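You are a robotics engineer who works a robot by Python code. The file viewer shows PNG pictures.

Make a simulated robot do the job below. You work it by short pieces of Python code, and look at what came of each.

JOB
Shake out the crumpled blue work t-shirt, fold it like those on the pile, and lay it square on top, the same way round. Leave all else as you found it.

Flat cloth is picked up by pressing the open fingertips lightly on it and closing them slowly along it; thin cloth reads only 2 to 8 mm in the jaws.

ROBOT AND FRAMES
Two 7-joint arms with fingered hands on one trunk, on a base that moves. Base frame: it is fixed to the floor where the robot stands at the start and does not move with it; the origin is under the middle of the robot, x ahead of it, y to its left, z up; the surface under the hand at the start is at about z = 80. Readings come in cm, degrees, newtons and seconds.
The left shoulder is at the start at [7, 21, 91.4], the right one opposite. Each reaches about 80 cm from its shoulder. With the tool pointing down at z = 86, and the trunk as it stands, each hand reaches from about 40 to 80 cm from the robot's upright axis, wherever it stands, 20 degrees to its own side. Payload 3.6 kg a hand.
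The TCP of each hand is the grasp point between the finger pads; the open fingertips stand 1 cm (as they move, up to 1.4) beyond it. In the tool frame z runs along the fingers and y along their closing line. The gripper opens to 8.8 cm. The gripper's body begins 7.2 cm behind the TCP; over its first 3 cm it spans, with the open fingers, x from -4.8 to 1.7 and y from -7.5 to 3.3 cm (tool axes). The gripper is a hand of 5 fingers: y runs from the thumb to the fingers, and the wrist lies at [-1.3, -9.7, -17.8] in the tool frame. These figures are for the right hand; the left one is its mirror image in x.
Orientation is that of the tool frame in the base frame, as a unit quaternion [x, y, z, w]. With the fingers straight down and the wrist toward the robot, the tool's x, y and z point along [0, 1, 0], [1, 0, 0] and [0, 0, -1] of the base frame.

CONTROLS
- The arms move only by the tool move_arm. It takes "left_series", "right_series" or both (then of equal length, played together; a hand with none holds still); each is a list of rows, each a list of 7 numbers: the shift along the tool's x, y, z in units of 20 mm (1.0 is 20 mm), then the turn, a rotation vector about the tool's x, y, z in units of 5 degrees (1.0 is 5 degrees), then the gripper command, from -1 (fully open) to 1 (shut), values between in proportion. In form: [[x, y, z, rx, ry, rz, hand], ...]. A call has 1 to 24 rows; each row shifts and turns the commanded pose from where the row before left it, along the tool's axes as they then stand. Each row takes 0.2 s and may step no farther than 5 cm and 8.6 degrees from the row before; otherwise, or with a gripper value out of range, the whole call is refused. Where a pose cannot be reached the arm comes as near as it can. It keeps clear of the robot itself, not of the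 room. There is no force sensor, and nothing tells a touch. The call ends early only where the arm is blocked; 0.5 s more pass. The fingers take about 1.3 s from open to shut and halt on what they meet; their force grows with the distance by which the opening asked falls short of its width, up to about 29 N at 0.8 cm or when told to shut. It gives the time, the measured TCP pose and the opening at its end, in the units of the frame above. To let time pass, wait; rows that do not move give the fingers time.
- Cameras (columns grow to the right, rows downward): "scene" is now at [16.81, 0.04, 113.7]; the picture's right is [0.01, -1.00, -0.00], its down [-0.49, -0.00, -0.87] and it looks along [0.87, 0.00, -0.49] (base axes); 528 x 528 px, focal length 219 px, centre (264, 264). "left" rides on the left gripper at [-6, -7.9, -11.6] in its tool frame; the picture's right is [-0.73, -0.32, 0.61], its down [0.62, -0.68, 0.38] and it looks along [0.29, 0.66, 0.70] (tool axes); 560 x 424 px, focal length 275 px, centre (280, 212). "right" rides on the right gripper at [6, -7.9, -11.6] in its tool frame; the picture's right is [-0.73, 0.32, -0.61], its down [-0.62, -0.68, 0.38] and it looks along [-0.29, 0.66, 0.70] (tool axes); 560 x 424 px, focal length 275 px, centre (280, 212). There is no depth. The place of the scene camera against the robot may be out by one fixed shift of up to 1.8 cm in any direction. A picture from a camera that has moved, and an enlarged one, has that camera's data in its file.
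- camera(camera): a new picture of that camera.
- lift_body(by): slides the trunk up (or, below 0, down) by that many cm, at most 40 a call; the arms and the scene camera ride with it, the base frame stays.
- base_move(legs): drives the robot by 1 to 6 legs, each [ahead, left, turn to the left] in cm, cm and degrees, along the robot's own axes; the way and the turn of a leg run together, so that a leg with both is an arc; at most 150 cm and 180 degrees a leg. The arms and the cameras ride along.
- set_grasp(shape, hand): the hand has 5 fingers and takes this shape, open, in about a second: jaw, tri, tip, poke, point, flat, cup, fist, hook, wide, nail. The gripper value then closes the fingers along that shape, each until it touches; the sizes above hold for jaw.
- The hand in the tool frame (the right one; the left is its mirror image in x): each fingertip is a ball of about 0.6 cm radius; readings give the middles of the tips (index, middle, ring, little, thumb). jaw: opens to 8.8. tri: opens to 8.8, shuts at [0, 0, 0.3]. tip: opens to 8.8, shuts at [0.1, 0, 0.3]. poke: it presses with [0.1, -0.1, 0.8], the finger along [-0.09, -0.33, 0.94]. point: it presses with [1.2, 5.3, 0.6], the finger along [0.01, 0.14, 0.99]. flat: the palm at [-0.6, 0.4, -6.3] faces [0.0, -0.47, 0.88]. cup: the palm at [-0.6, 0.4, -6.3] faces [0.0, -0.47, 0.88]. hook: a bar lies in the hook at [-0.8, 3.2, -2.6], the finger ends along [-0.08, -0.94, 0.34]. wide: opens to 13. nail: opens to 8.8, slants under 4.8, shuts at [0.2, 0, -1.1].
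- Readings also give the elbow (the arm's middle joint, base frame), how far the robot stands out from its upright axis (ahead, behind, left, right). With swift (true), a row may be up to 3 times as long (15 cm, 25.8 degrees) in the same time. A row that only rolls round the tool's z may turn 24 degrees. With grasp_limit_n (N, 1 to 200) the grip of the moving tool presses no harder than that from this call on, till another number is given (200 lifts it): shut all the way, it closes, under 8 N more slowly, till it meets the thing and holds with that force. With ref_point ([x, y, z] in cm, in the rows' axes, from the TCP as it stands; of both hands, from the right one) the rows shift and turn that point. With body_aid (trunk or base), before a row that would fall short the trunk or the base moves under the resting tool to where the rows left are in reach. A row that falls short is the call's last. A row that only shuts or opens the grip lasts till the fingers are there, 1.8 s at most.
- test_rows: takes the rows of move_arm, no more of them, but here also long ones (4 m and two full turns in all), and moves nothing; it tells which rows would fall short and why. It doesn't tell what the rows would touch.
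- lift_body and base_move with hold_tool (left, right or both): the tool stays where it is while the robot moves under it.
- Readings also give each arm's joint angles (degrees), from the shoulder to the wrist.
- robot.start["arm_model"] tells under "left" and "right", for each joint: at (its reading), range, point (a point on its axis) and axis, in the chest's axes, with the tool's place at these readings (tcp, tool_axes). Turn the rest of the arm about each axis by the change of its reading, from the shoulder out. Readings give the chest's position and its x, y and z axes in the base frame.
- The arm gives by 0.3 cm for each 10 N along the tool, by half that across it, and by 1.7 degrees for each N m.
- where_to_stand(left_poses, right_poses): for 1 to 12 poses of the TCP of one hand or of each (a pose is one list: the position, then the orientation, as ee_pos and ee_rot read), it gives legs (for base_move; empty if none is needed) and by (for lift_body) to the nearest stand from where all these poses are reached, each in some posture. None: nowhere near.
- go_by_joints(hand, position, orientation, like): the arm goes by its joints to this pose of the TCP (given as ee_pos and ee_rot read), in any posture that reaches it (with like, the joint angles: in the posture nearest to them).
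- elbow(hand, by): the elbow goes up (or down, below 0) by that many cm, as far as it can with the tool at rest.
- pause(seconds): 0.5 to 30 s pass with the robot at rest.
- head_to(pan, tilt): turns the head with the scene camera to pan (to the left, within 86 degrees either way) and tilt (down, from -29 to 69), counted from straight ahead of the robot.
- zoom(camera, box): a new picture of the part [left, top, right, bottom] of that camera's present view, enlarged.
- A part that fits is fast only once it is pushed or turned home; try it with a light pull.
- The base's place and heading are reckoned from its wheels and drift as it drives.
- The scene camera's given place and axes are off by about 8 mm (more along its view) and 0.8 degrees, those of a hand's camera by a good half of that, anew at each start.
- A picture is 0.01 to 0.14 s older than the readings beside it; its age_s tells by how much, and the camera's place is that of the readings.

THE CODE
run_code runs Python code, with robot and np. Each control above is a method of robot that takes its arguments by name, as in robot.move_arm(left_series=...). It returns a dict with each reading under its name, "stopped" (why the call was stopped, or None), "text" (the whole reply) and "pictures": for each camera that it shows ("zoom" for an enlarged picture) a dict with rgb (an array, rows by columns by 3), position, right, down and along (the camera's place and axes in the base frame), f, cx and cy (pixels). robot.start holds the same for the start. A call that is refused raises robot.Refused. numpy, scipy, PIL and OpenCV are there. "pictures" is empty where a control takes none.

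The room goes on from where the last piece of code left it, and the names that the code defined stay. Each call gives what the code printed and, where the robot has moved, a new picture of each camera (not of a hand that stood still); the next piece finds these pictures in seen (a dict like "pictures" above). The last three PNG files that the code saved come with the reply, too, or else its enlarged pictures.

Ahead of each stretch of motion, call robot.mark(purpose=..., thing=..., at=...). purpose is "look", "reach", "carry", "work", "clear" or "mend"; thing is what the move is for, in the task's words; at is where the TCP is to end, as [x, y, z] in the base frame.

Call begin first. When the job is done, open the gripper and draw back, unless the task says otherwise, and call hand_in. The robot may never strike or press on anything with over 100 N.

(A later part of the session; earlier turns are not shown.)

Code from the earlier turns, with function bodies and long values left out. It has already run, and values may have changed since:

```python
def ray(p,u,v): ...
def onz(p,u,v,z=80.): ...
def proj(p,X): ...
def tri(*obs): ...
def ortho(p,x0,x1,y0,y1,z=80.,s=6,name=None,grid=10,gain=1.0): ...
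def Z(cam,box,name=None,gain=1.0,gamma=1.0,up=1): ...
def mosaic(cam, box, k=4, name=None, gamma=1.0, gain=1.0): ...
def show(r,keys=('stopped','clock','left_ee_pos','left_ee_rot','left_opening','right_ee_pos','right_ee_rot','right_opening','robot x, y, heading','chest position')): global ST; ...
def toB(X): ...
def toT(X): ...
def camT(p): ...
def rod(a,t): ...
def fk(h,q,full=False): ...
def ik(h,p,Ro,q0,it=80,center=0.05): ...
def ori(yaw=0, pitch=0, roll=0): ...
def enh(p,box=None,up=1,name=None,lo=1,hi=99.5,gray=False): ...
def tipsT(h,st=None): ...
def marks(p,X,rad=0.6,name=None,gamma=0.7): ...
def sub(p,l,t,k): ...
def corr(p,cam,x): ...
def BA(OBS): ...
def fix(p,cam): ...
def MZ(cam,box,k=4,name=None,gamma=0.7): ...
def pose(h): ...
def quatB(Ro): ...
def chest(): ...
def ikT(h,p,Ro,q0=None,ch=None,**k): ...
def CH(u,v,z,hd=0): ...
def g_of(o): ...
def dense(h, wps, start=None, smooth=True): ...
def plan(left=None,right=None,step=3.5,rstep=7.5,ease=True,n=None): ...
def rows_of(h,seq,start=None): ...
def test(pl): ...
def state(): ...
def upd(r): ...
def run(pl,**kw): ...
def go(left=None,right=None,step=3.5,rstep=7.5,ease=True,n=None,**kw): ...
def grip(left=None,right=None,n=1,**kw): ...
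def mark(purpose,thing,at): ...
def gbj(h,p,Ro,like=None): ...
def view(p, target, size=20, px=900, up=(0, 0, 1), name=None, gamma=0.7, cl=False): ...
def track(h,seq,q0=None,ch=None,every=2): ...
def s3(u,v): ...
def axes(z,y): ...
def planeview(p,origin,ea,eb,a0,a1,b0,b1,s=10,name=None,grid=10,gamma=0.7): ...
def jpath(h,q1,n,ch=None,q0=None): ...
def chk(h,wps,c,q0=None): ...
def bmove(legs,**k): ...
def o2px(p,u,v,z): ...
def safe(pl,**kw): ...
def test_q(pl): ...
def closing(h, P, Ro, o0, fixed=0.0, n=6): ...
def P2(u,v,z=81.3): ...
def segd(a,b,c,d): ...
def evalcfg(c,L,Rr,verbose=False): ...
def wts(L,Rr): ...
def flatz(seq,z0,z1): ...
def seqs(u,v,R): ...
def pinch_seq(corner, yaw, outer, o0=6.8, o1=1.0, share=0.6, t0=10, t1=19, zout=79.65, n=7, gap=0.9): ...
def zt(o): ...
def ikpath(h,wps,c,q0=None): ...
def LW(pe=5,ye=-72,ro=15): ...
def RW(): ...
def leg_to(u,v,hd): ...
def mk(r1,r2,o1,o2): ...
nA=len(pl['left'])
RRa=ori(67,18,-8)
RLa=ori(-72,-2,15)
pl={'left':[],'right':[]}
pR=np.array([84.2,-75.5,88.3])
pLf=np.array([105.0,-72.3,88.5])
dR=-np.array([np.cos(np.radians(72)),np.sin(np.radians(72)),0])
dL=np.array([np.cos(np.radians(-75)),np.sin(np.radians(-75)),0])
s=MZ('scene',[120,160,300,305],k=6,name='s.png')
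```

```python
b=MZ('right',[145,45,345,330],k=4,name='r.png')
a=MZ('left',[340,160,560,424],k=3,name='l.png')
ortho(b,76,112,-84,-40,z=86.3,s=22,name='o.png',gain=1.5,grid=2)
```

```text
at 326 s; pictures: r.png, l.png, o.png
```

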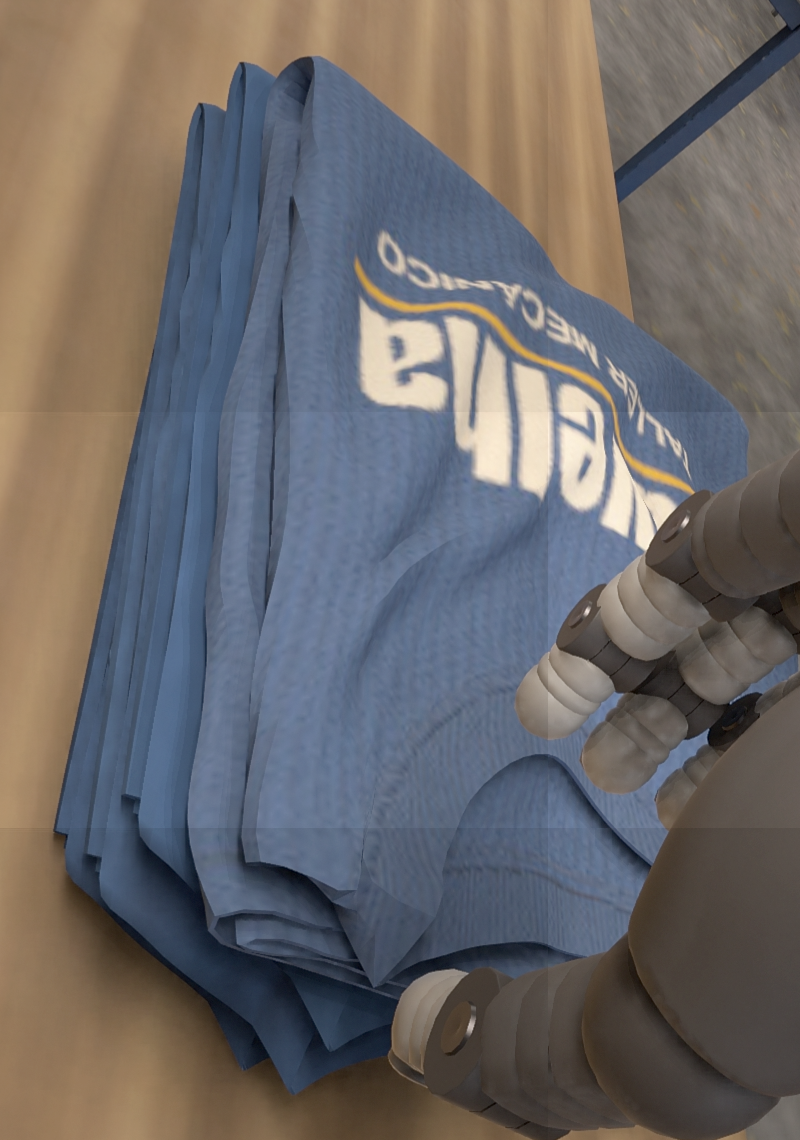

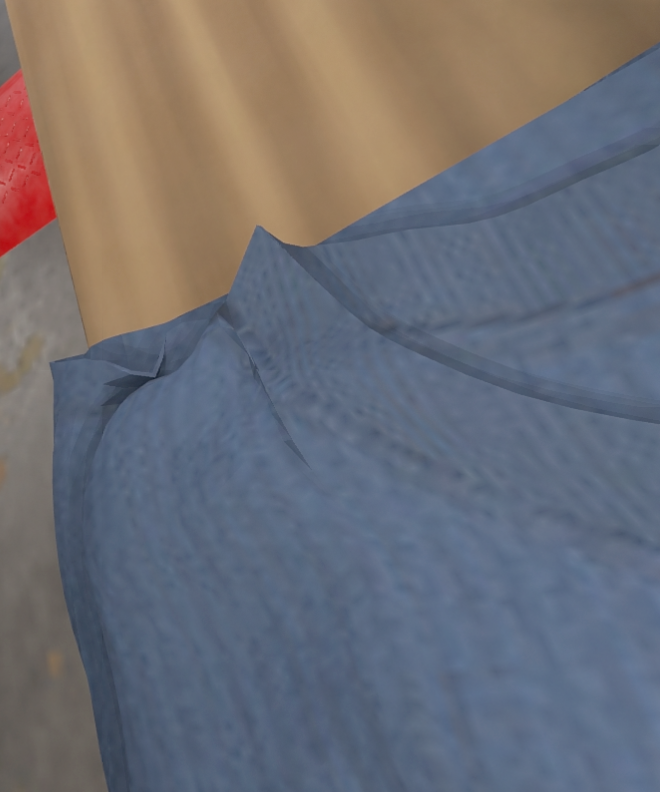

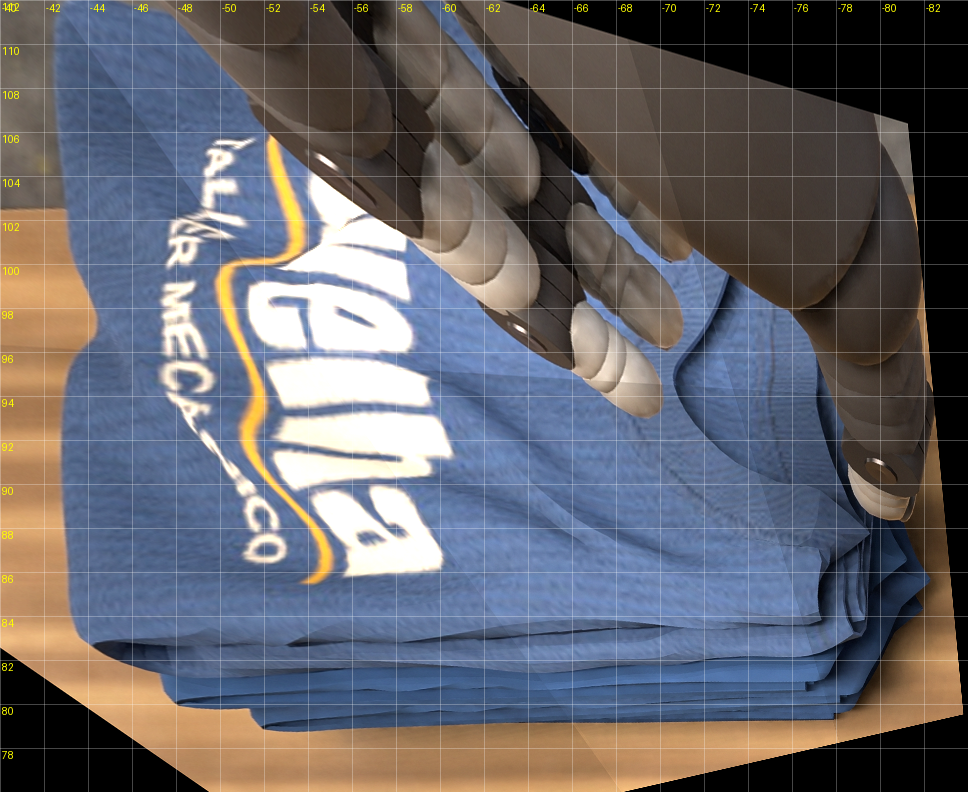

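```python
print('my fold near',tri((s,215,668),(b,312,58)))
print('pile fold near',tri((s,170,748),(b,243,63)))
print('my near shoulder',tri((s,876,449),(b,254,862)))
print('my near neck',tri((s,889,383),(b,376,987)))
print('my near hem',tri((s,906,458),(b,217,940)))
print('my far neck',tri((s,773,186),(a,259,227)))
print('my far hem',tri((s,730,115),(a,51,363)))
print('pile near shoulder',tri((s,872,510),(b,141,828)))
print('pile near hem',tri((s,850,527),(b,122,796)))
print('line end',tri((s,437,545),(b,357,260)))
print('line hump',tri((s,365,365),(b,604,388)))
print('collar front',tri((s,690,300),(b,560,758)))
```

```text
my fold near (array([ 81.52, -48.75,  88.58]), [0.07, 0.07])
pile fold near (array([ 80.76, -45.54,  85.1 ]), [0.19, 0.19])
my near shoulder (array([ 83.52, -77.71,  87.26]), [0.07, 0.07])
my near neck (array([ 87.2 , -79.82,  87.14]), [0.04, 0.04])
my near hem (array([ 83.5 , -79.21,  86.06]), [0.04, 0.04])
my far neck (array([100.98, -78.8 ,  88.32]), [0.13, 0.13])
my far hem (array([109.28, -79.12,  86.82]), [0.1, 0.1])
pile near shoulder (array([ 81.65, -76.81,  85.41]), [0.08, 0.08])
pile near hem (array([ 81.53, -75.74,  84.63]), [0.19, 0.19])
line end (array([ 83.74, -58.2 ,  89.16]), [0.14, 0.14])
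line hump (array([ 93.83, -57.35,  90.47]), [0.03, 0.03])
collar front (array([ 93.28, -72.2 ,  88.78]), [0.67, 0.67])
at 326 s; pictures: none, as the robot has not moved
```

```python
import cv2
from PIL import Image
b=MZ('right',[145,45,345,300],k=6)
def samp(p,U,V,z):
    P=np.stack([U,V,np.full_like(U,z)],-1)-np.array(p['position'])
    d=P@np.array(p['along']); x=p['cx']+p['f']*(P@np.array(p['right']))/d; y=p['cy']+p['f']*(P@np.array(p['down']))/d
    g=cv2.cvtColor(np.ascontiguousarray(p['rgb']).astype(np.uint8),cv2.COLOR_RGB2GRAY).astype(np.float32)
    return cv2.remap(g,x.astype(np.float32),y.astype(np.float32),cv2.INTER_LINEAR)
us=np.arange(110,80,-0.1); vs=np.arange(-45,-80,-0.1); V,U=np.meshgrid(vs,us)
zs=np.arange(86,92.1,0.1); C=[]
def hp(I): 
    I=np.log(I+5); return cv2.GaussianBlur(I,(0,0),1.2)-cv2.GaussianBlur(I,(0,0),6)
for z in zs:
    A=hp(samp(s,U,V,z)); B=hp(samp(b,U,V,z)); G=lambda X:cv2.GaussianBlur(X,(0,0),9)
    C.append(G(A*B)/np.sqrt(G(A*A)*G(B*B)+1e-12))
C=np.array(C); Z=zs[C.argmax(0)]; Q=C.max(0)
print('   v',np.round(vs[20::25],0))
for i in range(20,300,20): print(round(us[i]),' '.join(('%5.1f'%(Z[i,j]-85.3) if Q[i,j]>0.45 else '    .') for j in range(20,350,25)))
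```

```text
v [-47. -50. -52. -55. -57. -60. -62. -65. -67. -70. -72. -75. -77. -80.]
108     .     .     .     .     .     .     .     .     .     .     .     .     .     .
106     .     .     .     .     .     .     .     .     .     .     .     .   1.2     .
104     .     .     .     .     .     .     .   0.7     .     .     .     .     .     .
102     .     .     .     .     .     .     .     .     .     .     .     .     .     .
100     .     .   3.7     .     .     .     .     .     .     .     .     .     .   6.4
98     .     .     .     .   3.4     .     .     .     .     .   1.8   1.9     .   6.7
96     .     .     .   2.5     .   1.8     .     .     .     .   1.8   1.8     .     .
94     .     .     .     .   5.0   1.9     .     .     .     .     .     .     .   6.7
92     .     .     .   4.7     .   2.7     .     .     .     .     .     .     .     .
90   2.2     .     .   2.1   4.5     .     .     .   4.2     .   6.7   3.6     .     .
88   2.2     .     .     .     .     .     .     .   4.1   2.0     .   3.7     .   2.2
86   2.1     .     .     .     .     .     .     .   4.3   4.1   3.8     .   3.0     .
84     .     .     .     .     .     .     .     .   4.3   4.2   3.9   3.1   3.0   3.1
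82     .     .     .   5.2   4.9   4.2   4.6   4.2   4.8   4.7   3.6   2.3   3.1     .
at 326 s; pictures: 1172_zoom.png, 1173_zoom.png, 1174_zoom.png
```

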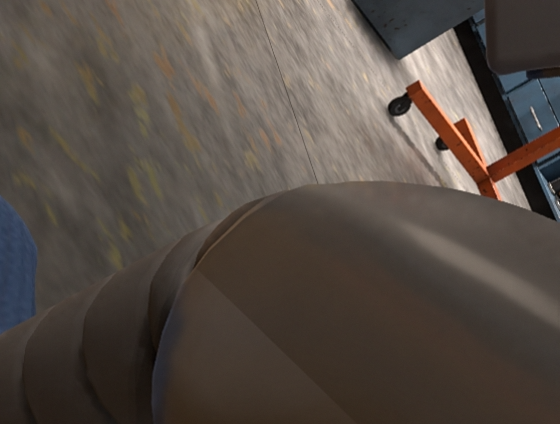

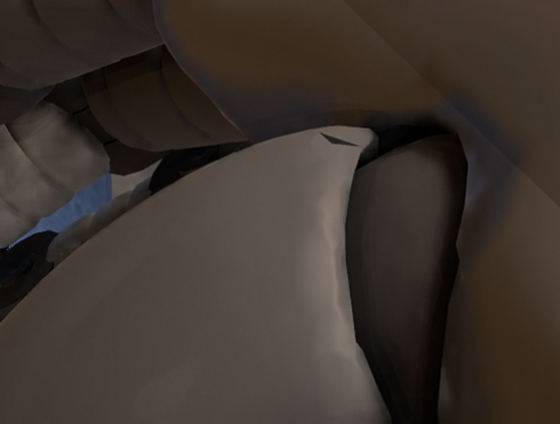

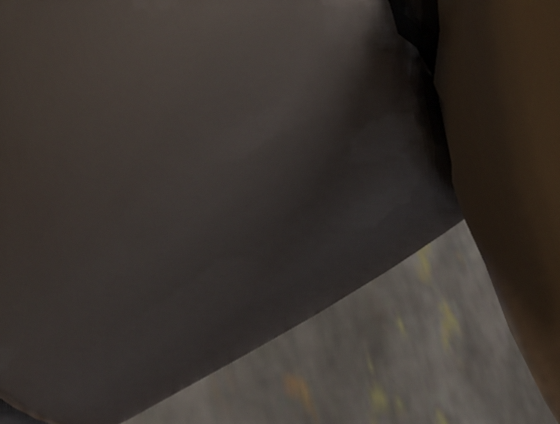

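```python
c=CH(33.9,-58.75,115.82,-22.2)
SR=pinch_seq((85.5,-47.4),84,+1,o0=4.4,o1=1.2,share=0.75,gap=1.2,t0=16,t1=21,zout=85.55,n=5)
SL=pinch_seq((104.3,-46.8),-82,-1,o0=4.4,o1=1.2,share=0.75,gap=1.2,t0=16,t1=21,zout=85.55,n=5)
for S in (SL,SR):
    for P,Rm,g,i in S: print(np.round(P,2),round(g,2),np.round(i,2))
chk('left',[(tuple(np.round(x[0],1).tolist()),x[1]) for x in (SL[0],SL[-1])]+[((104,-44,89),SL[-1][1])],c)
chk('right',[(tuple(np.round(x[0],1).tolist()),x[1]) for x in (SR[0],SR[-1])]+[((85.3,-44,89),SR[-1][1])],c)
up=np.array([0,0,1.0])
pl=plan(left=[((104.4,-58,96.5),ori(-79,15,7),SL[0][2]),(SL[0][0]+up*5,SL[0][1],SL[0][2])],right=[((84.3,-60,96.5),ori(78,-8,-2),SR[0][2]),(SR[0][0]+up*5,SR[0][1],SR[0][2])],step=4.0)
print(len(pl['left'])); r=test(pl)
```

```text
[104.49 -48.19  87.24] 0.0 [104.88 -50.94  87.69]
[104.52 -48.34  87.19] 0.15 [104.86 -50.78  87.6 ]
[104.54 -48.5   87.13] 0.29 [104.84 -50.63  87.48]
[104.56 -48.65  87.06] 0.44 [104.82 -50.48  87.35]
[104.58 -48.82  86.98] 0.58 [104.8  -50.34  87.19]
[104.61 -48.98  86.89] 0.73 [104.78 -50.21  87.01]
[ 85.35 -48.79  87.24] 0.0 [ 85.06 -51.56  87.69]
[ 85.34 -48.95  87.19] 0.15 [ 85.08 -51.4   87.6 ]
[ 85.32 -49.1   87.13] 0.29 [ 85.1  -51.25  87.48]
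[ 85.3  -49.26  87.06] 0.44 [ 85.11 -51.1   87.35]
[ 85.29 -49.42  86.98] 0.58 [ 85.13 -50.96  87.19]
[ 85.27 -49.59  86.89] 0.73 [ 85.14 -50.82  87.01]
l (104.5, -48.2, 87.2) [ 60.  47. -55.  42. 121. -70. -83.] 0.0 0.0
l (104.6, -49.0, 86.9) [ 56.  44. -44.  39. 118. -72. -86.] 0.0 0.0
l (104, -44, 89) [ 56.  50. -44.  40. 121. -76. -87.] 0.0 0.0
r (85.4, -48.8, 87.2) [ 79. -23. -94.  45.  93. -61. -35.] 3.8 8.0
r (85.3, -49.6, 86.9) [ 80. -23. -97.  46.  93. -63. -32.] 4.8 8.7
r (85.3, -44, 89) [ 83. -23. -99.  49.  93. -60. -23.] 9.0 14.9
10
test: 10 rows; right hand would fall short: row 9, 10 (row 9: joint 2 at its end (1 is at the shoulder); short by 2.4 cm and 2.0 degrees; no clear posture reaches the last pose from here; it does with the base 7.1 cm ahead and 7.1 to the left; it does with the tool turned by [23.0, -19.0, 6.0] degrees about the base axes; with body_aid the robot looks for a place from which the rows are in reach)
left fingertips at the last pose, as now bent (base frame): [[111.9, -30.7, 92.5], [113.2, -30.3, 92.6], [114.5, -29.8, 92.9], [115.7, -29.3, 93.9], [110.8, -25.8, 91.3]]
right fingertips at the last pose, as now be
at 326 s; pictures: scene
```

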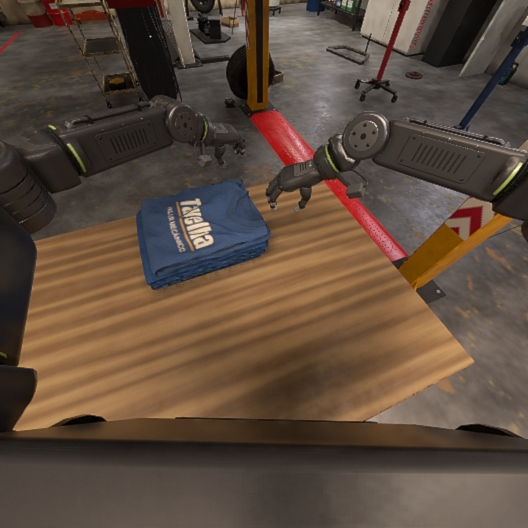

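```python
for cc in [(33.5,-46,115.8,-14),(33.5,-48,115.8,-8),(33.5,-44,115.8,-10)]:
    c=CH(*cc); print(cc)
    for ro in (0,10):
        chk('left',[(tuple(np.round(SL[0][0],1).tolist()),ori(-82,16,ro)),((104.6,-49,86.9),ori(-82,21,ro)),((104,-43,89),ori(-82,12,ro))],c)
    chk('right',[(tuple(np.round(x[0],1).tolist()),x[1]) for x in (SR[0],SR[-1])]+[((85.3,-43,89),ori(84,-12,0))],c)
```

```text
(33.5, -46, 115.8, -14)
l (104.5, -48.2, 87.2) [ 71.  14. -54.  16. 109. -67. -84.] 0.5 0.5
l (104.6, -49, 86.9) [ 67.  14. -43.  20. 103. -67. -86.] 1.0 0.3
l (104, -43, 89) [ 70.  22. -53.  28. 103. -71. -77.] 0.0 0.0
l (104.5, -48.2, 87.2) [ 66.  23. -58.  39. 108. -56. -79.] 0.0 0.0
l (104.6, -49, 86.9) [ 62.  19. -46.  35. 103. -59. -86.] 0.0 0.0
l (104, -43, 89) [ 64.  31. -53.  49. 100. -61. -73.] 0.0 0.0
r (85.4, -48.8, 87.2) [ 82.   1. -96.  63.  99. -65. -39.] 0.0 0.0
r (85.3, -49.6, 86.9) [ 84.  -1. -98.  62.  98. -67. -38.] 0.0 0.0
r (85.3, -43, 89) [ 82.  -6. -92.  59.  99. -64. -37.] 0.0 0.0
(33.5, -48, 115.8, -8)
l (104.5, -48.2, 87.2) [ 71.  11. -64.  22. 116. -65. -83.] 2.5 0.9
l (104.6, -49, 86.9) [ 68.  11. -53.  22. 111. -65. -85.] 2.8 0.9
l (104, -43, 89) [ 72.  15. -54.  23. 103. -72. -81.] 1.4 0.7
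l (104.5, -48.2, 87.2) [ 73.   6. -54.  11. 108. -63. -95.] 0.0 0.1
l (104.6, -49, 86.9) [  72.    4.  -40.    6.  101.  -64. -102.] 0.5 0.4
l (104, -43, 89) [ 78.   7. -38.   2.  90. -70. -98.] 0.6 1.6
r (85.4, -48.8, 87.2) [ 83.   8. -96.  70.  97. -63. -33.] 0.0 0.0
r (85.3, -49.6, 86.9) [ 84.   6. -99.  68.  97. -65. -31.] 0.0 0.0
r (85.3, -43, 89) [ 82.   1. -93.  65.  97. -62. -31.] 0.0 0.0
(33.5, -44, 115.8, -10)
l (104.5, -48.2, 87.2) [ 72.   9. -62.  19. 114. -63. -81.] 2.3 0.6
l (104.6, -49, 86.9) [ 69.   8. -51.  19. 109. -64. -85.] 2.6 0.6
l (104, -43, 89) [ 73.  12. -52.  19. 100. -70. -80.] 0.9 0.4
l (104.5, -48.2, 87.2) [ 71.   7. -55.  18. 106. -59. -89.] 0.0 0.0
l (104.6, -49, 86.9) [ 71.   4. -41.  11. 100. -61. -97.] 0.2 0.5
l (104, -43, 89) [ 78.   5. -38.   2.  89. -68. -96.] 0.8 2.2
r (85.4, -48.8, 87.2) [ 83.  11. -96.  71.  99. -63. -37.] 0.0 0.0
r (85.3, -49.6, 86.9) [ 85.   9. -99.  70.  98. -66. -35.] 0.0 0.0
r (85.3, -43, 89) [ 83.   4. -93.  68.  98. -63. -34.] 0.0 0.0
at 326 s; pictures: none, as the robot has not moved
```

```python
for cc in [(33.8,-47,115.8,-22),(33.8,-47,115.8,-19),(33.8,-44,115.8,-22)]:
    c=CH(*cc); print(cc)
    chk('left',[((104.3,-48.2,87.2),ori(-82,16,10)),((104.4,-49,86.9),ori(-82,21,10)),((104,-43,89),ori(-82,12,10))],c)
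    chk('right',[((85.4,-48.8,87.2),ori(84,-16,-5)),((85.3,-49.6,86.9),ori(84,-21,-5)),((85.3,-43,89),ori(84,-12,-5))],c)
```

```text
(33.8, -47, 115.8, -22)
l (104.3, -48.2, 87.2) [ 59.  42. -59.  58. 110. -50. -72.] 0.0 0.0
l (104.4, -49, 86.9) [ 53.  38. -44.  55. 106. -54. -77.] 0.0 0.0
l (104, -43, 89) [ 56.  47. -49.  63. 102. -58. -68.] 0.0 0.0
r (85.4, -48.8, 87.2) [ 81. -11. -95.  57.  94. -63. -41.] 0.0 0.0
r (85.3, -49.6, 86.9) [ 82. -12. -96.  55.  92. -66. -40.] 0.0 0.0
r (85.3, -43, 89) [ 80. -18. -91.  52.  94. -63. -41.] 0.0 0.0
(33.8, -47, 115.8, -19)
l (104.3, -48.2, 87.2) [ 61.  36. -59.  53. 109. -52. -74.] 0.0 0.0
l (104.4, -49, 86.9) [ 56.  32. -46.  50. 105. -56. -79.] 0.0 0.0
l (104, -43, 89) [ 59.  42. -51.  59. 101. -59. -69.] 0.0 0.0
r (85.4, -48.8, 87.2) [ 82.  -6. -95.  62.  94. -62. -38.] 0.0 0.0
r (85.3, -49.6, 86.9) [ 83.  -8. -97.  61.  92. -65. -37.] 0.0 0.0
r (85.3, -43, 89) [ 81. -13. -92.  57.  93. -62. -37.] 0.0 0.0
(33.8, -44, 115.8, -22)
l (104.3, -48.2, 87.2) [ 61.  38. -60.  56. 108. -49. -70.] 0.0 0.0
l (104.4, -49, 86.9) [ 54.  34. -46.  54. 104. -53. -75.] 0.0 0.0
l (104, -43, 89) [ 57.  44. -51.  63. 100. -57. -65.] 0.0 0.0
r (85.4, -48.8, 87.2) [ 81.  -6. -95.  61.  95. -63. -43.] 0.0 0.0
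r (85.3, -49.6, 86.9) [ 83.  -8. -97.  59.  93. -66. -41.] 0.0 0.0
r (85.3, -43, 89) [ 81. -12. -92.  57.  95. -63. -41.] 0.0 0.0
at 326 s; pictures: none, as the robot has not moved
```

```python
mark('reach','fold of the blue t-shirt, to square it on the pile',(85.4,-48.8,87.2))
bmove([[-5.0,11.6,0.5]]); state()
RLs=ori(-82,16,10); RRs=ori(84,-16,-5)
pl=plan(left=[((104.3,-52.5,95.5),ori(-79,15,12),0.0),((104.3,-48.2,92),RLs,0.0)],right=[((84.3,-55,96),ori(79,-9,-5),0.0),((85.4,-48.8,92),RRs,0.0)],step=4.0)
print(len(pl['left'])); safe(pl); state()
s=MZ('scene',[150,165,340,305],k=6,name='s.png')
ortho(s,74,114,-84,-38,z=87.6,s=22,name='o.png',gain=1.6,grid=2)
```

```text
base [ 33.08 -45.99] dt 2.0 
left [103.69 -61.97  98.13] z [ 0.34 -0.14 -0.93] y [ 0.24 -0.94  0.23] open 3.9 q [92, 30, -99, 67, 95, -30, -22] elbow [ 77.92 -26.99 116.49]
right [ 81.04 -68.34  98.01] z [ 0.15  0.09 -0.98] y [0.37 0.92 0.14] open 4.02 q [88, 38, -90, 94, 113, -49, -44] elbow [ 49.82 -93.04 115.21]
chest [ 33.52 -46.13 115.76] hd -21.5 t 327.6
7
left [104.37 -48.09  91.95] z [ 0.2  -0.25 -0.95] y [ 0.09 -0.96  0.27] open 4.32 q [74, 45, -79, 61, 124, -45, -70] elbow [ 75.84 -18.81 109.93]
right [ 85.44 -48.83  91.98] z [ 0.06 -0.28 -0.96] y [ 0.12  0.95 -0.28] open 4.3 q [87, -7, -94, 61, 98, -65, -39] elbow [ 62.34 -72.84 114.18]
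chest [ 33.56 -45.85 115.85] hd -21.5 t 330.1
Traceback (most recent call last):
  File "code147", line 6, in <module>
    s=MZ('scene',[150,165,340,305],k=6,name='s.png')
  File "code11", line 4, in MZ
    def MZ(cam,box,k=4,name=None,gamma=0.7): return fix(mosaic(cam,box,k=k,name=name,gamma=gamma),cam)
                                                        ~~~~~~^^^^^^^^^^^^^^^^^^^^^^^^^^^^^^^^^^^
  File "code3", line 22, in mosaic
    p=Z(cam,[x,y,x+tw,y+th])
TypeError: 'numpy.ndarray' object is not callable
at 330 s; pictures: scene, right, left
```

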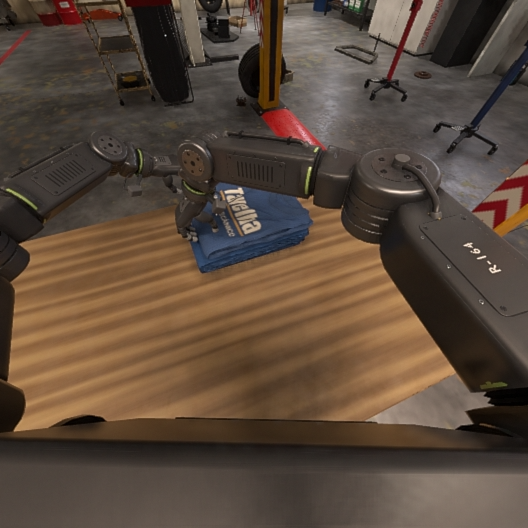

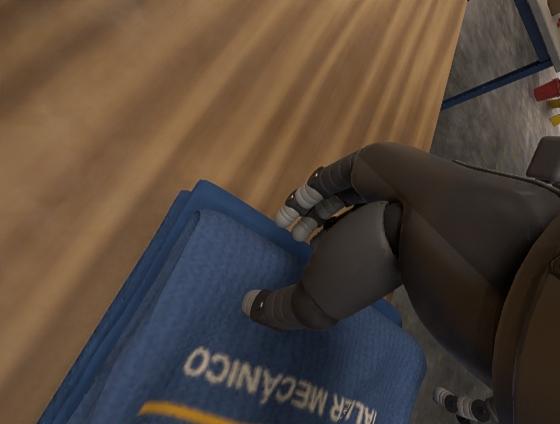

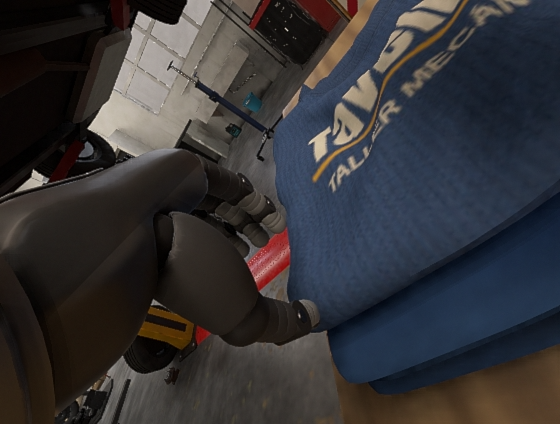

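```python
import types
bad={'A','B','C','G','Q','U','V','Z','hp','samp','us','vs','zs','up','c','s','a','b','z','p','r','f','h','k','i','m','pl','S','P','g','o','Rm','pi','dz','du','dR','dL','time','cc','ro'}
import dis
for n,fn in list(globals().items()):
    if isinstance(fn,types.FunctionType):
        used={x.argval for x in dis.get_instructions(fn) if x.opname=='LOAD_GLOBAL'}&bad
        if used: print(n,used)
def Z(cam,box): return robot.zoom(camera=cam,box=[int(x) for x in box])['pictures']['zoom']
s=MZ('scene',[160,165,330,290],k=6,name='s.png')
b=MZ('right',[100,160,440,424],k=3,name='r.png')
a=MZ('left',[260,100,560,410],k=3,name='l.png')
```

```text
mosaic {'Z'}
at 330 s; pictures: s.png, r.png, l.png
```

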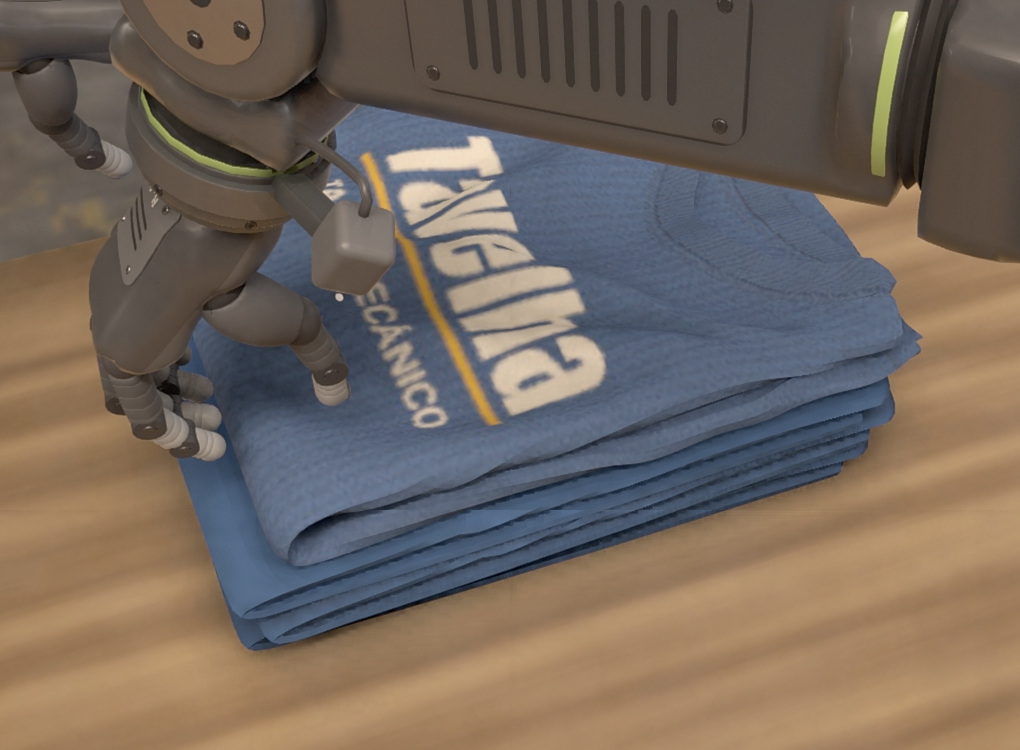

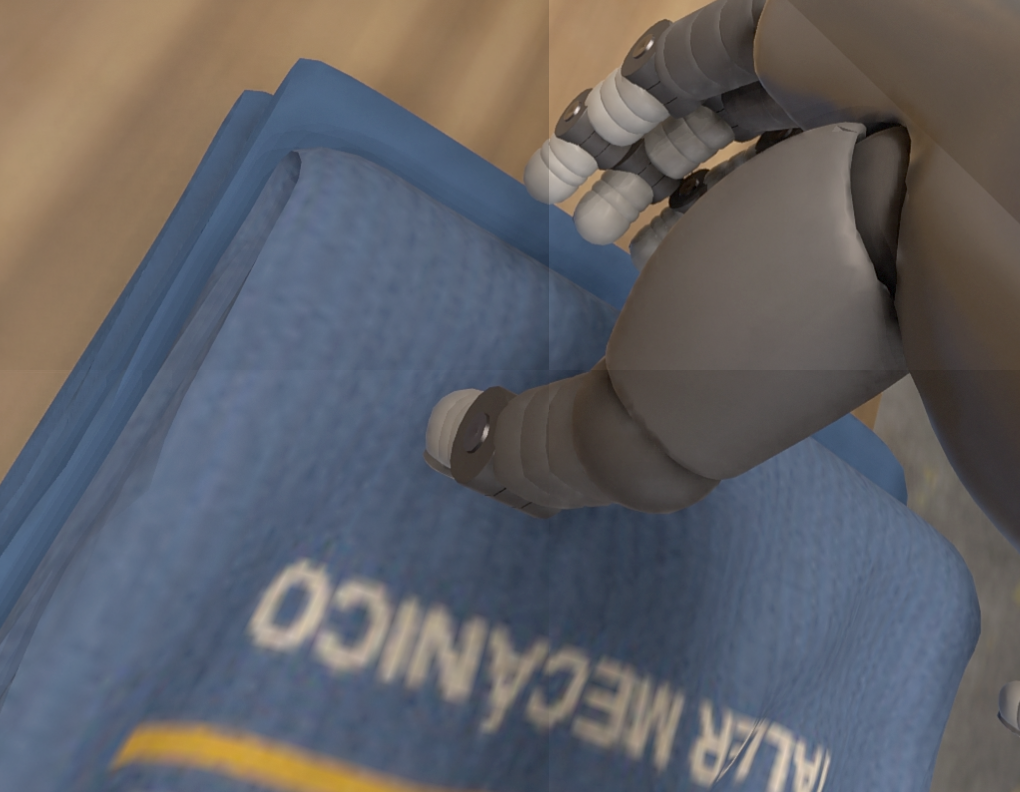

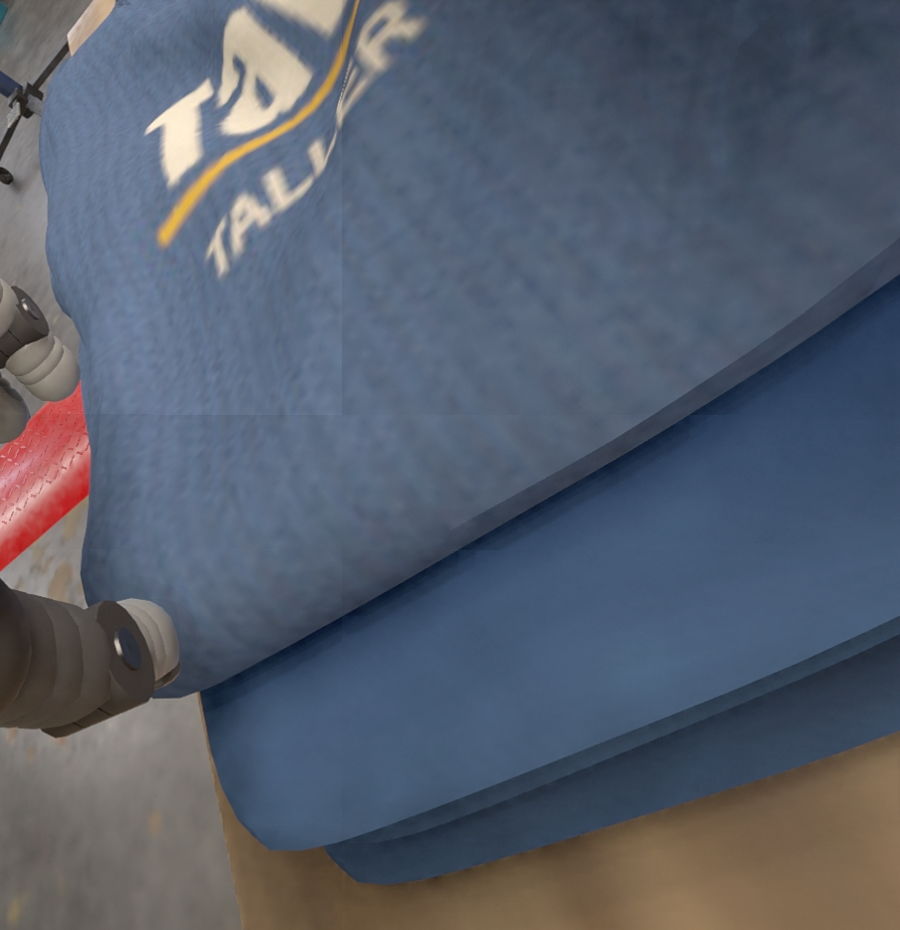

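```python
print('pile corner',tri((s,243,617),(b,302,60)))
print('my corner',tri((s,291,548),(b,298,153)))
print('line near',tri((s,495,423),(b,115,765)))
print('line far',tri((s,366,154),(a,162,245)))
print(a['position'],b['position'],s['position'])
for z in (86,86.8,87.5):
    print(z,'L nose',onz(a,200,692,z),onz(a,460,548,z),onz(a,899,275,z))
for z in (84.6,85.1): print(z,'L pile edge',onz(a,280,850,z),onz(a,550,762,z),onz(a,899,618,z))
for z in (87,87.6,88.2): print(z,'R nose',onz(b,380,165,z),onz(b,500,238,z),onz(b,615,305,z),onz(b,900,500,z),'scene',onz(s,262,530,z),onz(s,228,445,z))
print('R pile edge',onz(b,420,118,84.9),onz(b,620,250,84.9),onz(b,880,440,84.9))
```

```text
pile corner (array([ 80.66, -45.3 ,  85.23]), [0.03, 0.03])
my corner (array([ 81.17, -48.16,  88.3 ]), [0.03, 0.03])
line near (array([ 83.42, -58.01,  89.86]), [0.15, 0.15])
line far (array([103.17, -57.34,  88.95]), [0.09, 0.09])
[ 95.52 -38.69  99.74] [ 77.82 -52.8  104.85] [ 47.28 -49.68 133.55]
86 L nose [107.41 -47.36  86.  ] [100.7  -47.09  86.  ] [ 93.43 -47.19  86.  ]
86.8 L nose [106.72 -46.85  86.8 ] [100.4 -46.6  86.8] [ 93.56 -46.69  86.8 ]
87.5 L nose [106.11 -46.41  87.5 ] [100.14 -46.18  87.5 ] [ 93.66 -46.26  87.5 ]
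84.6 L pile edge [107.36 -44.42  84.6 ] [101.54 -43.98  84.6 ] [ 96.39 -43.91  84.6 ]
85.1 L pile edge [106.97 -44.23  85.1 ] [101.34 -43.8   85.1 ] [ 96.36 -43.74  85.1 ]
87 R nose [ 83.16 -46.98  87.  ] [ 86.79 -46.77  87.  ] [ 90.85 -46.47  87.  ] [105.14 -46.3   87.  ] scene [ 83.53 -47.14  87.  ] [ 88.7  -46.74  87.  ]
87.6 R nose [ 82.98 -47.18  87.6 ] [ 86.49 -46.98  87.6 ] [ 90.41 -46.68  87.6 ] [104.23 -46.52  87.6 ] scene [ 83.06 -47.17  87.6 ] [ 88.17 -46.78  87.6 ]
88.2 R nose [ 82.8  -47.37  88.2 ] [ 86.19 -47.18  88.2 ] [ 89.97 -46.9   88.2 ] [103.31 -46.73  88.2 ] scene [ 82.59 -47.21  88.2 ] [ 87.63 -46.82  88.2 ]
R pile edge [ 84.08 -44.57  84.9 ] [ 91.75 -44.16  84.9 ] [106.28 -44.02  84.9 ]
at 330 s; pictures: none, as the robot has not moved
```

```python
def pinch2(nose,yaw,roll,outer,o0=4.4,o1=1.2,share=0.75,t0=16,t1=21,zout=85.55,n=5,gap=1.2):
    d=np.array([np.cos(np.radians(yaw)),np.sin(np.radians(yaw)),0])*outer; out=[]
    for k in range(n+1):
        f=k/n; o=o0+(o1-o0)*f; Rm=ori(yaw,-outer*(t0+(t1-t0)*f),roll)
        tip=np.array([nose[0],nose[1],zout+0.6])+d*(gap-share*(o0-o))
        out.append((tip-Rm@np.array([0,outer*(o/2+0.6),0.33]),Rm,g_of(o)))
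    return out
SR=pinch2((85.3,-46.9),84,-5,+1,zout=85.6); SL=pinch2((104.0,-46.7),-82,10,-1,zout=85.5)
pl={'left':[],'right':[]}
for h,S,pull in (('left',SL,np.array([-0.2,2.0,0])),('right',SR,np.array([-0.2,2.1,0]))):
    for dz in (3.0,1.5,0.5,0): pl[h].append((S[0][0]+up*dz,S[0][1],S[0][2]))
    pl[h]+=S[1:]
    pl[h]+=[(S[-1][0],S[-1][1],1)]*2
    for f,dz in ((0.0,0.5),(0.2,0.8),(0.45,0.9),(0.7,0.9),(0.9,0.9),(1.0,0.9)): pl[h].append((S[-1][0]+pull*f+up*dz,S[-1][1],1))
mark('work','fold of the blue t-shirt, to square it on the pile',tuple(pl['right'][-1][0]))
safe(pl,grasp_limit_n=10); state()
s=MZ('scene',[160,165,330,290],k=6,name='s.png')
b=MZ('right',[100,160,440,424],k=3,name='r.png')
a=MZ('left',[200,100,560,410],k=3,name='l.png')
```

```text
left [103.99 -46.8   87.71] z [ 0.21 -0.33 -0.92] y [ 0.07 -0.93  0.35] open 1.25 q [64, 45, -71, 58, 129, -45, -82] elbow [ 75.11 -18.72 106.67]
right [ 84.86 -47.04  87.87] z [ 0.04 -0.36 -0.93] y [ 0.13  0.93 -0.36] open 1.26 q [82, -13, -94, 55, 91, -67, -38] elbow [ 62.53 -69.55 111.71]
chest [ 33.54 -45.98 115.95] hd -21.5 t 334.5
at 335 s; pictures: scene, right, left, s.png, r.png, l.png
```

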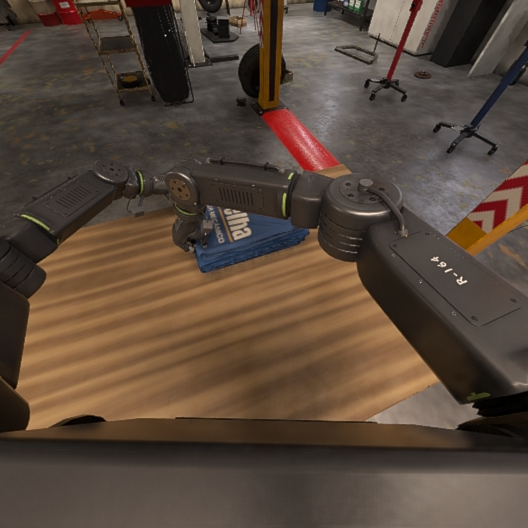

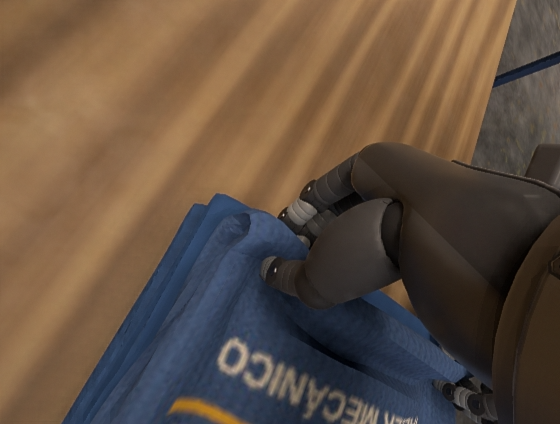

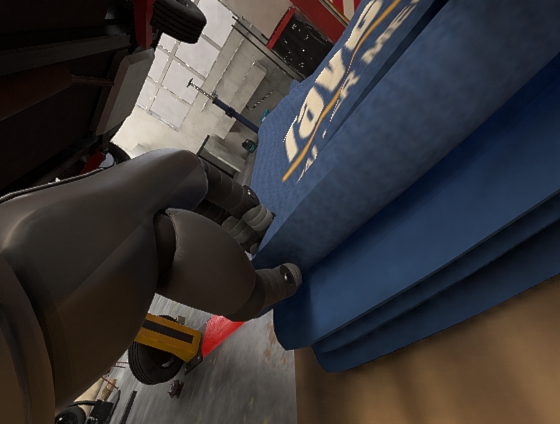

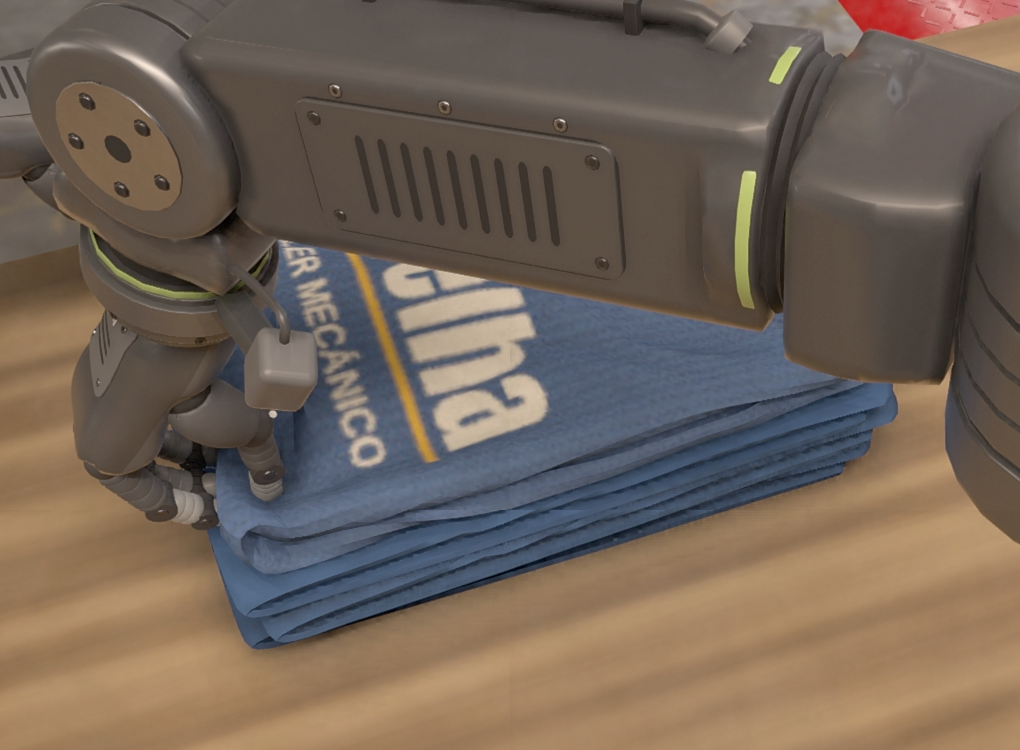

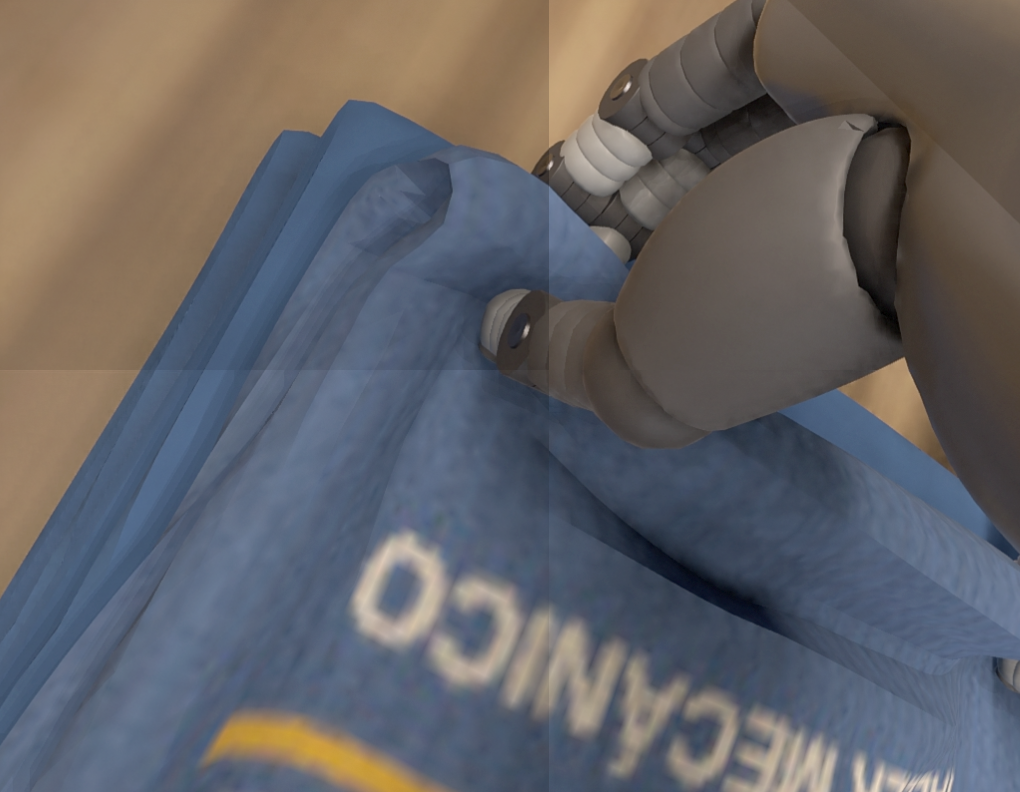

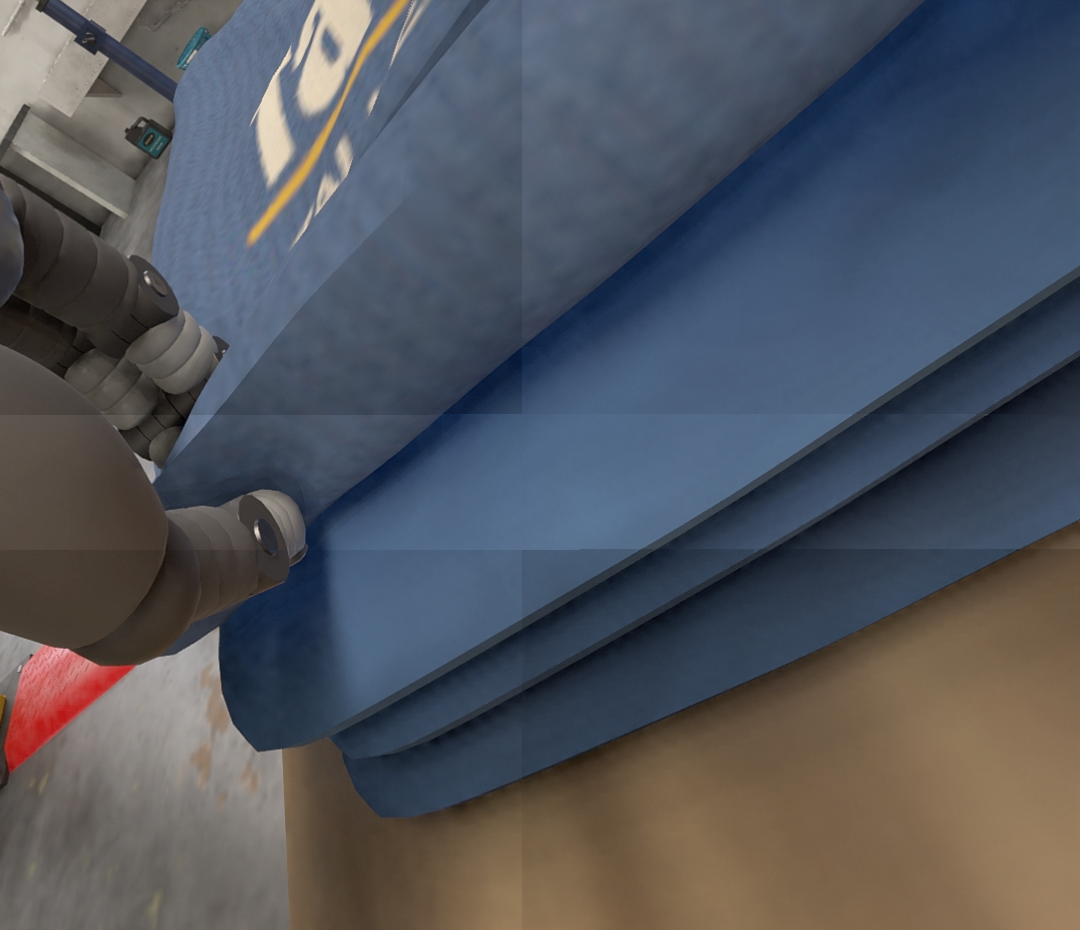

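```python
print('pile corner',tri((s,244,616),(b,352,101)))
print('line near',tri((s,431,461),(b,205,765)))
print('line far',[onz(a,251,242,z) for z in (88.3,88.95)])
print('hem near',onz(s,868,385,86.0), 'shoulder', onz(s,812,383,87.3))
s2=MZ('scene',[250,205,330,255],k=6,name='s.png')
```

```text
pile corner (array([ 80.75, -45.34,  85.23]), [0.01, 0.01])
line near (array([ 82.88, -54.87,  89.3 ]), [0.1, 0.1])
line far [array([103.26, -54.36,  88.3 ]), array([102.44, -52.55,  88.95])]
hem near [ 82.48 -76.05  86.  ] shoulder [ 82.55 -72.94  87.3 ]
at 335 s; pictures: s.png
```

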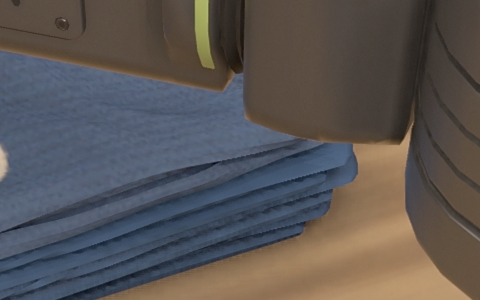

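```python
pl={'left':[],'right':[]}
P0={'left':np.array([104.0,-46.8,87.75]),'right':np.array([85.0,-47.05,87.85])}
for o,sv,dz,t in [(2.2,0.2,-0.15,19),(3.4,0.6,-0.15,16),(4.2,1.0,0.1,13),(4.2,1.6,1.0,11),(4.2,2.8,1.55,10),(4.2,4.0,1.7,9),(4.2,5.0,2.4,8)]:
    pl['left'].append((P0['left']+np.array([0,sv,dz]),ori(-82,t,10),g_of(o)))
    pl['right'].append((P0['right']+np.array([0,sv,dz]),ori(84,-t,-5),g_of(o)))
mark('clear','folded blue t-shirt on the pile',(62,-68,101))
r=test(pl)
# the way back, planned from the end of the let-go rows
from scipy.spatial.transform import Rotation as Rot, Slerp
from scipy.interpolate import PchipInterpolator
def way(start,wps,n):
    pts=np.array([start[0]]+[w[0] for w in wps],float); Rs=Rot.from_matrix(np.array([start[1]]+[w[1] for w in wps])); gs=[start[2]]+[w[2] for w in wps]
    t=np.array([0,0.2,0.6,1.0]); sp=PchipInterpolator(t,pts); sl=Slerp(t,Rs)
    x=np.arange(1,n+1)/n; x=np.interp(x,[0,0.8,0.93,1],[0,0.87,0.975,1])
    return [(sp(k),sl(k).as_matrix(),float(np.interp(k,t,gs))) for k in x]
pl['left']+=way(pl['left'][-1],[((102,-39.5,96),ori(-76,10,10),-0.3),((87,-34,101),ori(-55,15,6),-1),((72,-30,101),ori(-35,20,0),-1)],14)
pl['right']+=way(pl['right'][-1],[((83,-43,96.5),ori(74,-2,-5),-0.3),((72,-55,101),ori(42,10,-3),-1),((63,-68,101),ori(10,20,0),-1)],14)
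print(len(pl['left'])); r=test(pl)
```

```text
test: 7 rows; every row is in reach
left fingertips at the last pose, as now bent (base frame): [[110.0, -23.1, 90.0], [111.2, -22.6, 90.3], [112.4, -22.0, 90.7], [113.4, -21.5, 92.0], [109.8, -21.2, 90.0]]
right fingertips at the last pose, as now bent (base frame): [[90.8, -24.6, 89.8], [92.2, -24.5, 90.0], [93.6, -24.5, 90.2], [94.7, -24.2, 91.4], [91.4, -26.3, 90.3]]
21
test: 21 rows; left hand would fall short: row 18, 19, 20, 21 (row 18: joint 4 at its end (1 is at the shoulder); short by 2.8 cm and 4.0 degrees; the last pose is in reach with the trunk moved by -20.0 cm; with body_aid the robot looks for a place from which the rows are in reach)
right hand would fall short: row 17, 18, 19, 20, 21 (row 17: joint 4 at its end (1 is at the shoulder); short by 0.5 cm and 1.0 degrees; the last pose is in reach with the trunk moved by -20.0 cm; with body_aid the robot looks for a place from which the rows are in reach)
left fingertips at the last pose, as now bent (base frame):
at 335 s; pictures: scene
```

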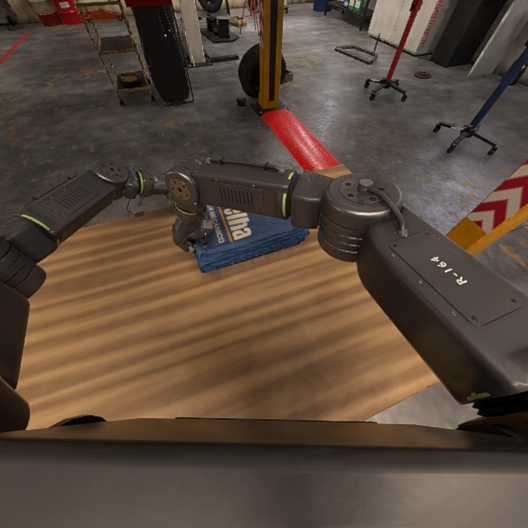

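```python
pl={h:pl[h][:7] for h in pl}
pl['left']+=way(pl['left'][-1],[((102.5,-39,95),ori(-78,9,10),-0.3),((93,-31,98),ori(-70,9,6),-1),((83,-24,98),ori(-62,10,3),-1)],12)
pl['right']+=way(pl['right'][-1],[((83,-42.5,95.5),ori(79,-4,-5),-0.3),((73,-53,98),ori(68,4,-3),-1),((65,-67,97),ori(55,8,0),-1)],12)
print(len(pl['left'])); safe(pl); state()
s=MZ('scene',[170,170,330,285],k=6,name='s.png')
ortho(s,74,114,-84,-38,z=87.6,s=22,name='o.png',gain=1.6,grid=2)
```

```text
19
left [ 82.99 -24.1   98.07] z [ 0.12 -0.13 -0.98] y [ 0.45 -0.88  0.17] open 8.7 q [83, 108, -88, 121, 115, -43, -40] elbow [ 51.84   1.51 116.62]
right [ 64.87 -66.89  97.03] z [ 0.08  0.12 -0.99] y [0.57 0.81 0.14] open 8.78 q [80, 61, -85, 134, 88, -45, -5] elbow [ 37.73 -98.25 113.08]
chest [ 33.24 -45.96 115.85] hd -21.5 t 340.1
at 340 s; pictures: scene, right, left, s.png, o.png
```

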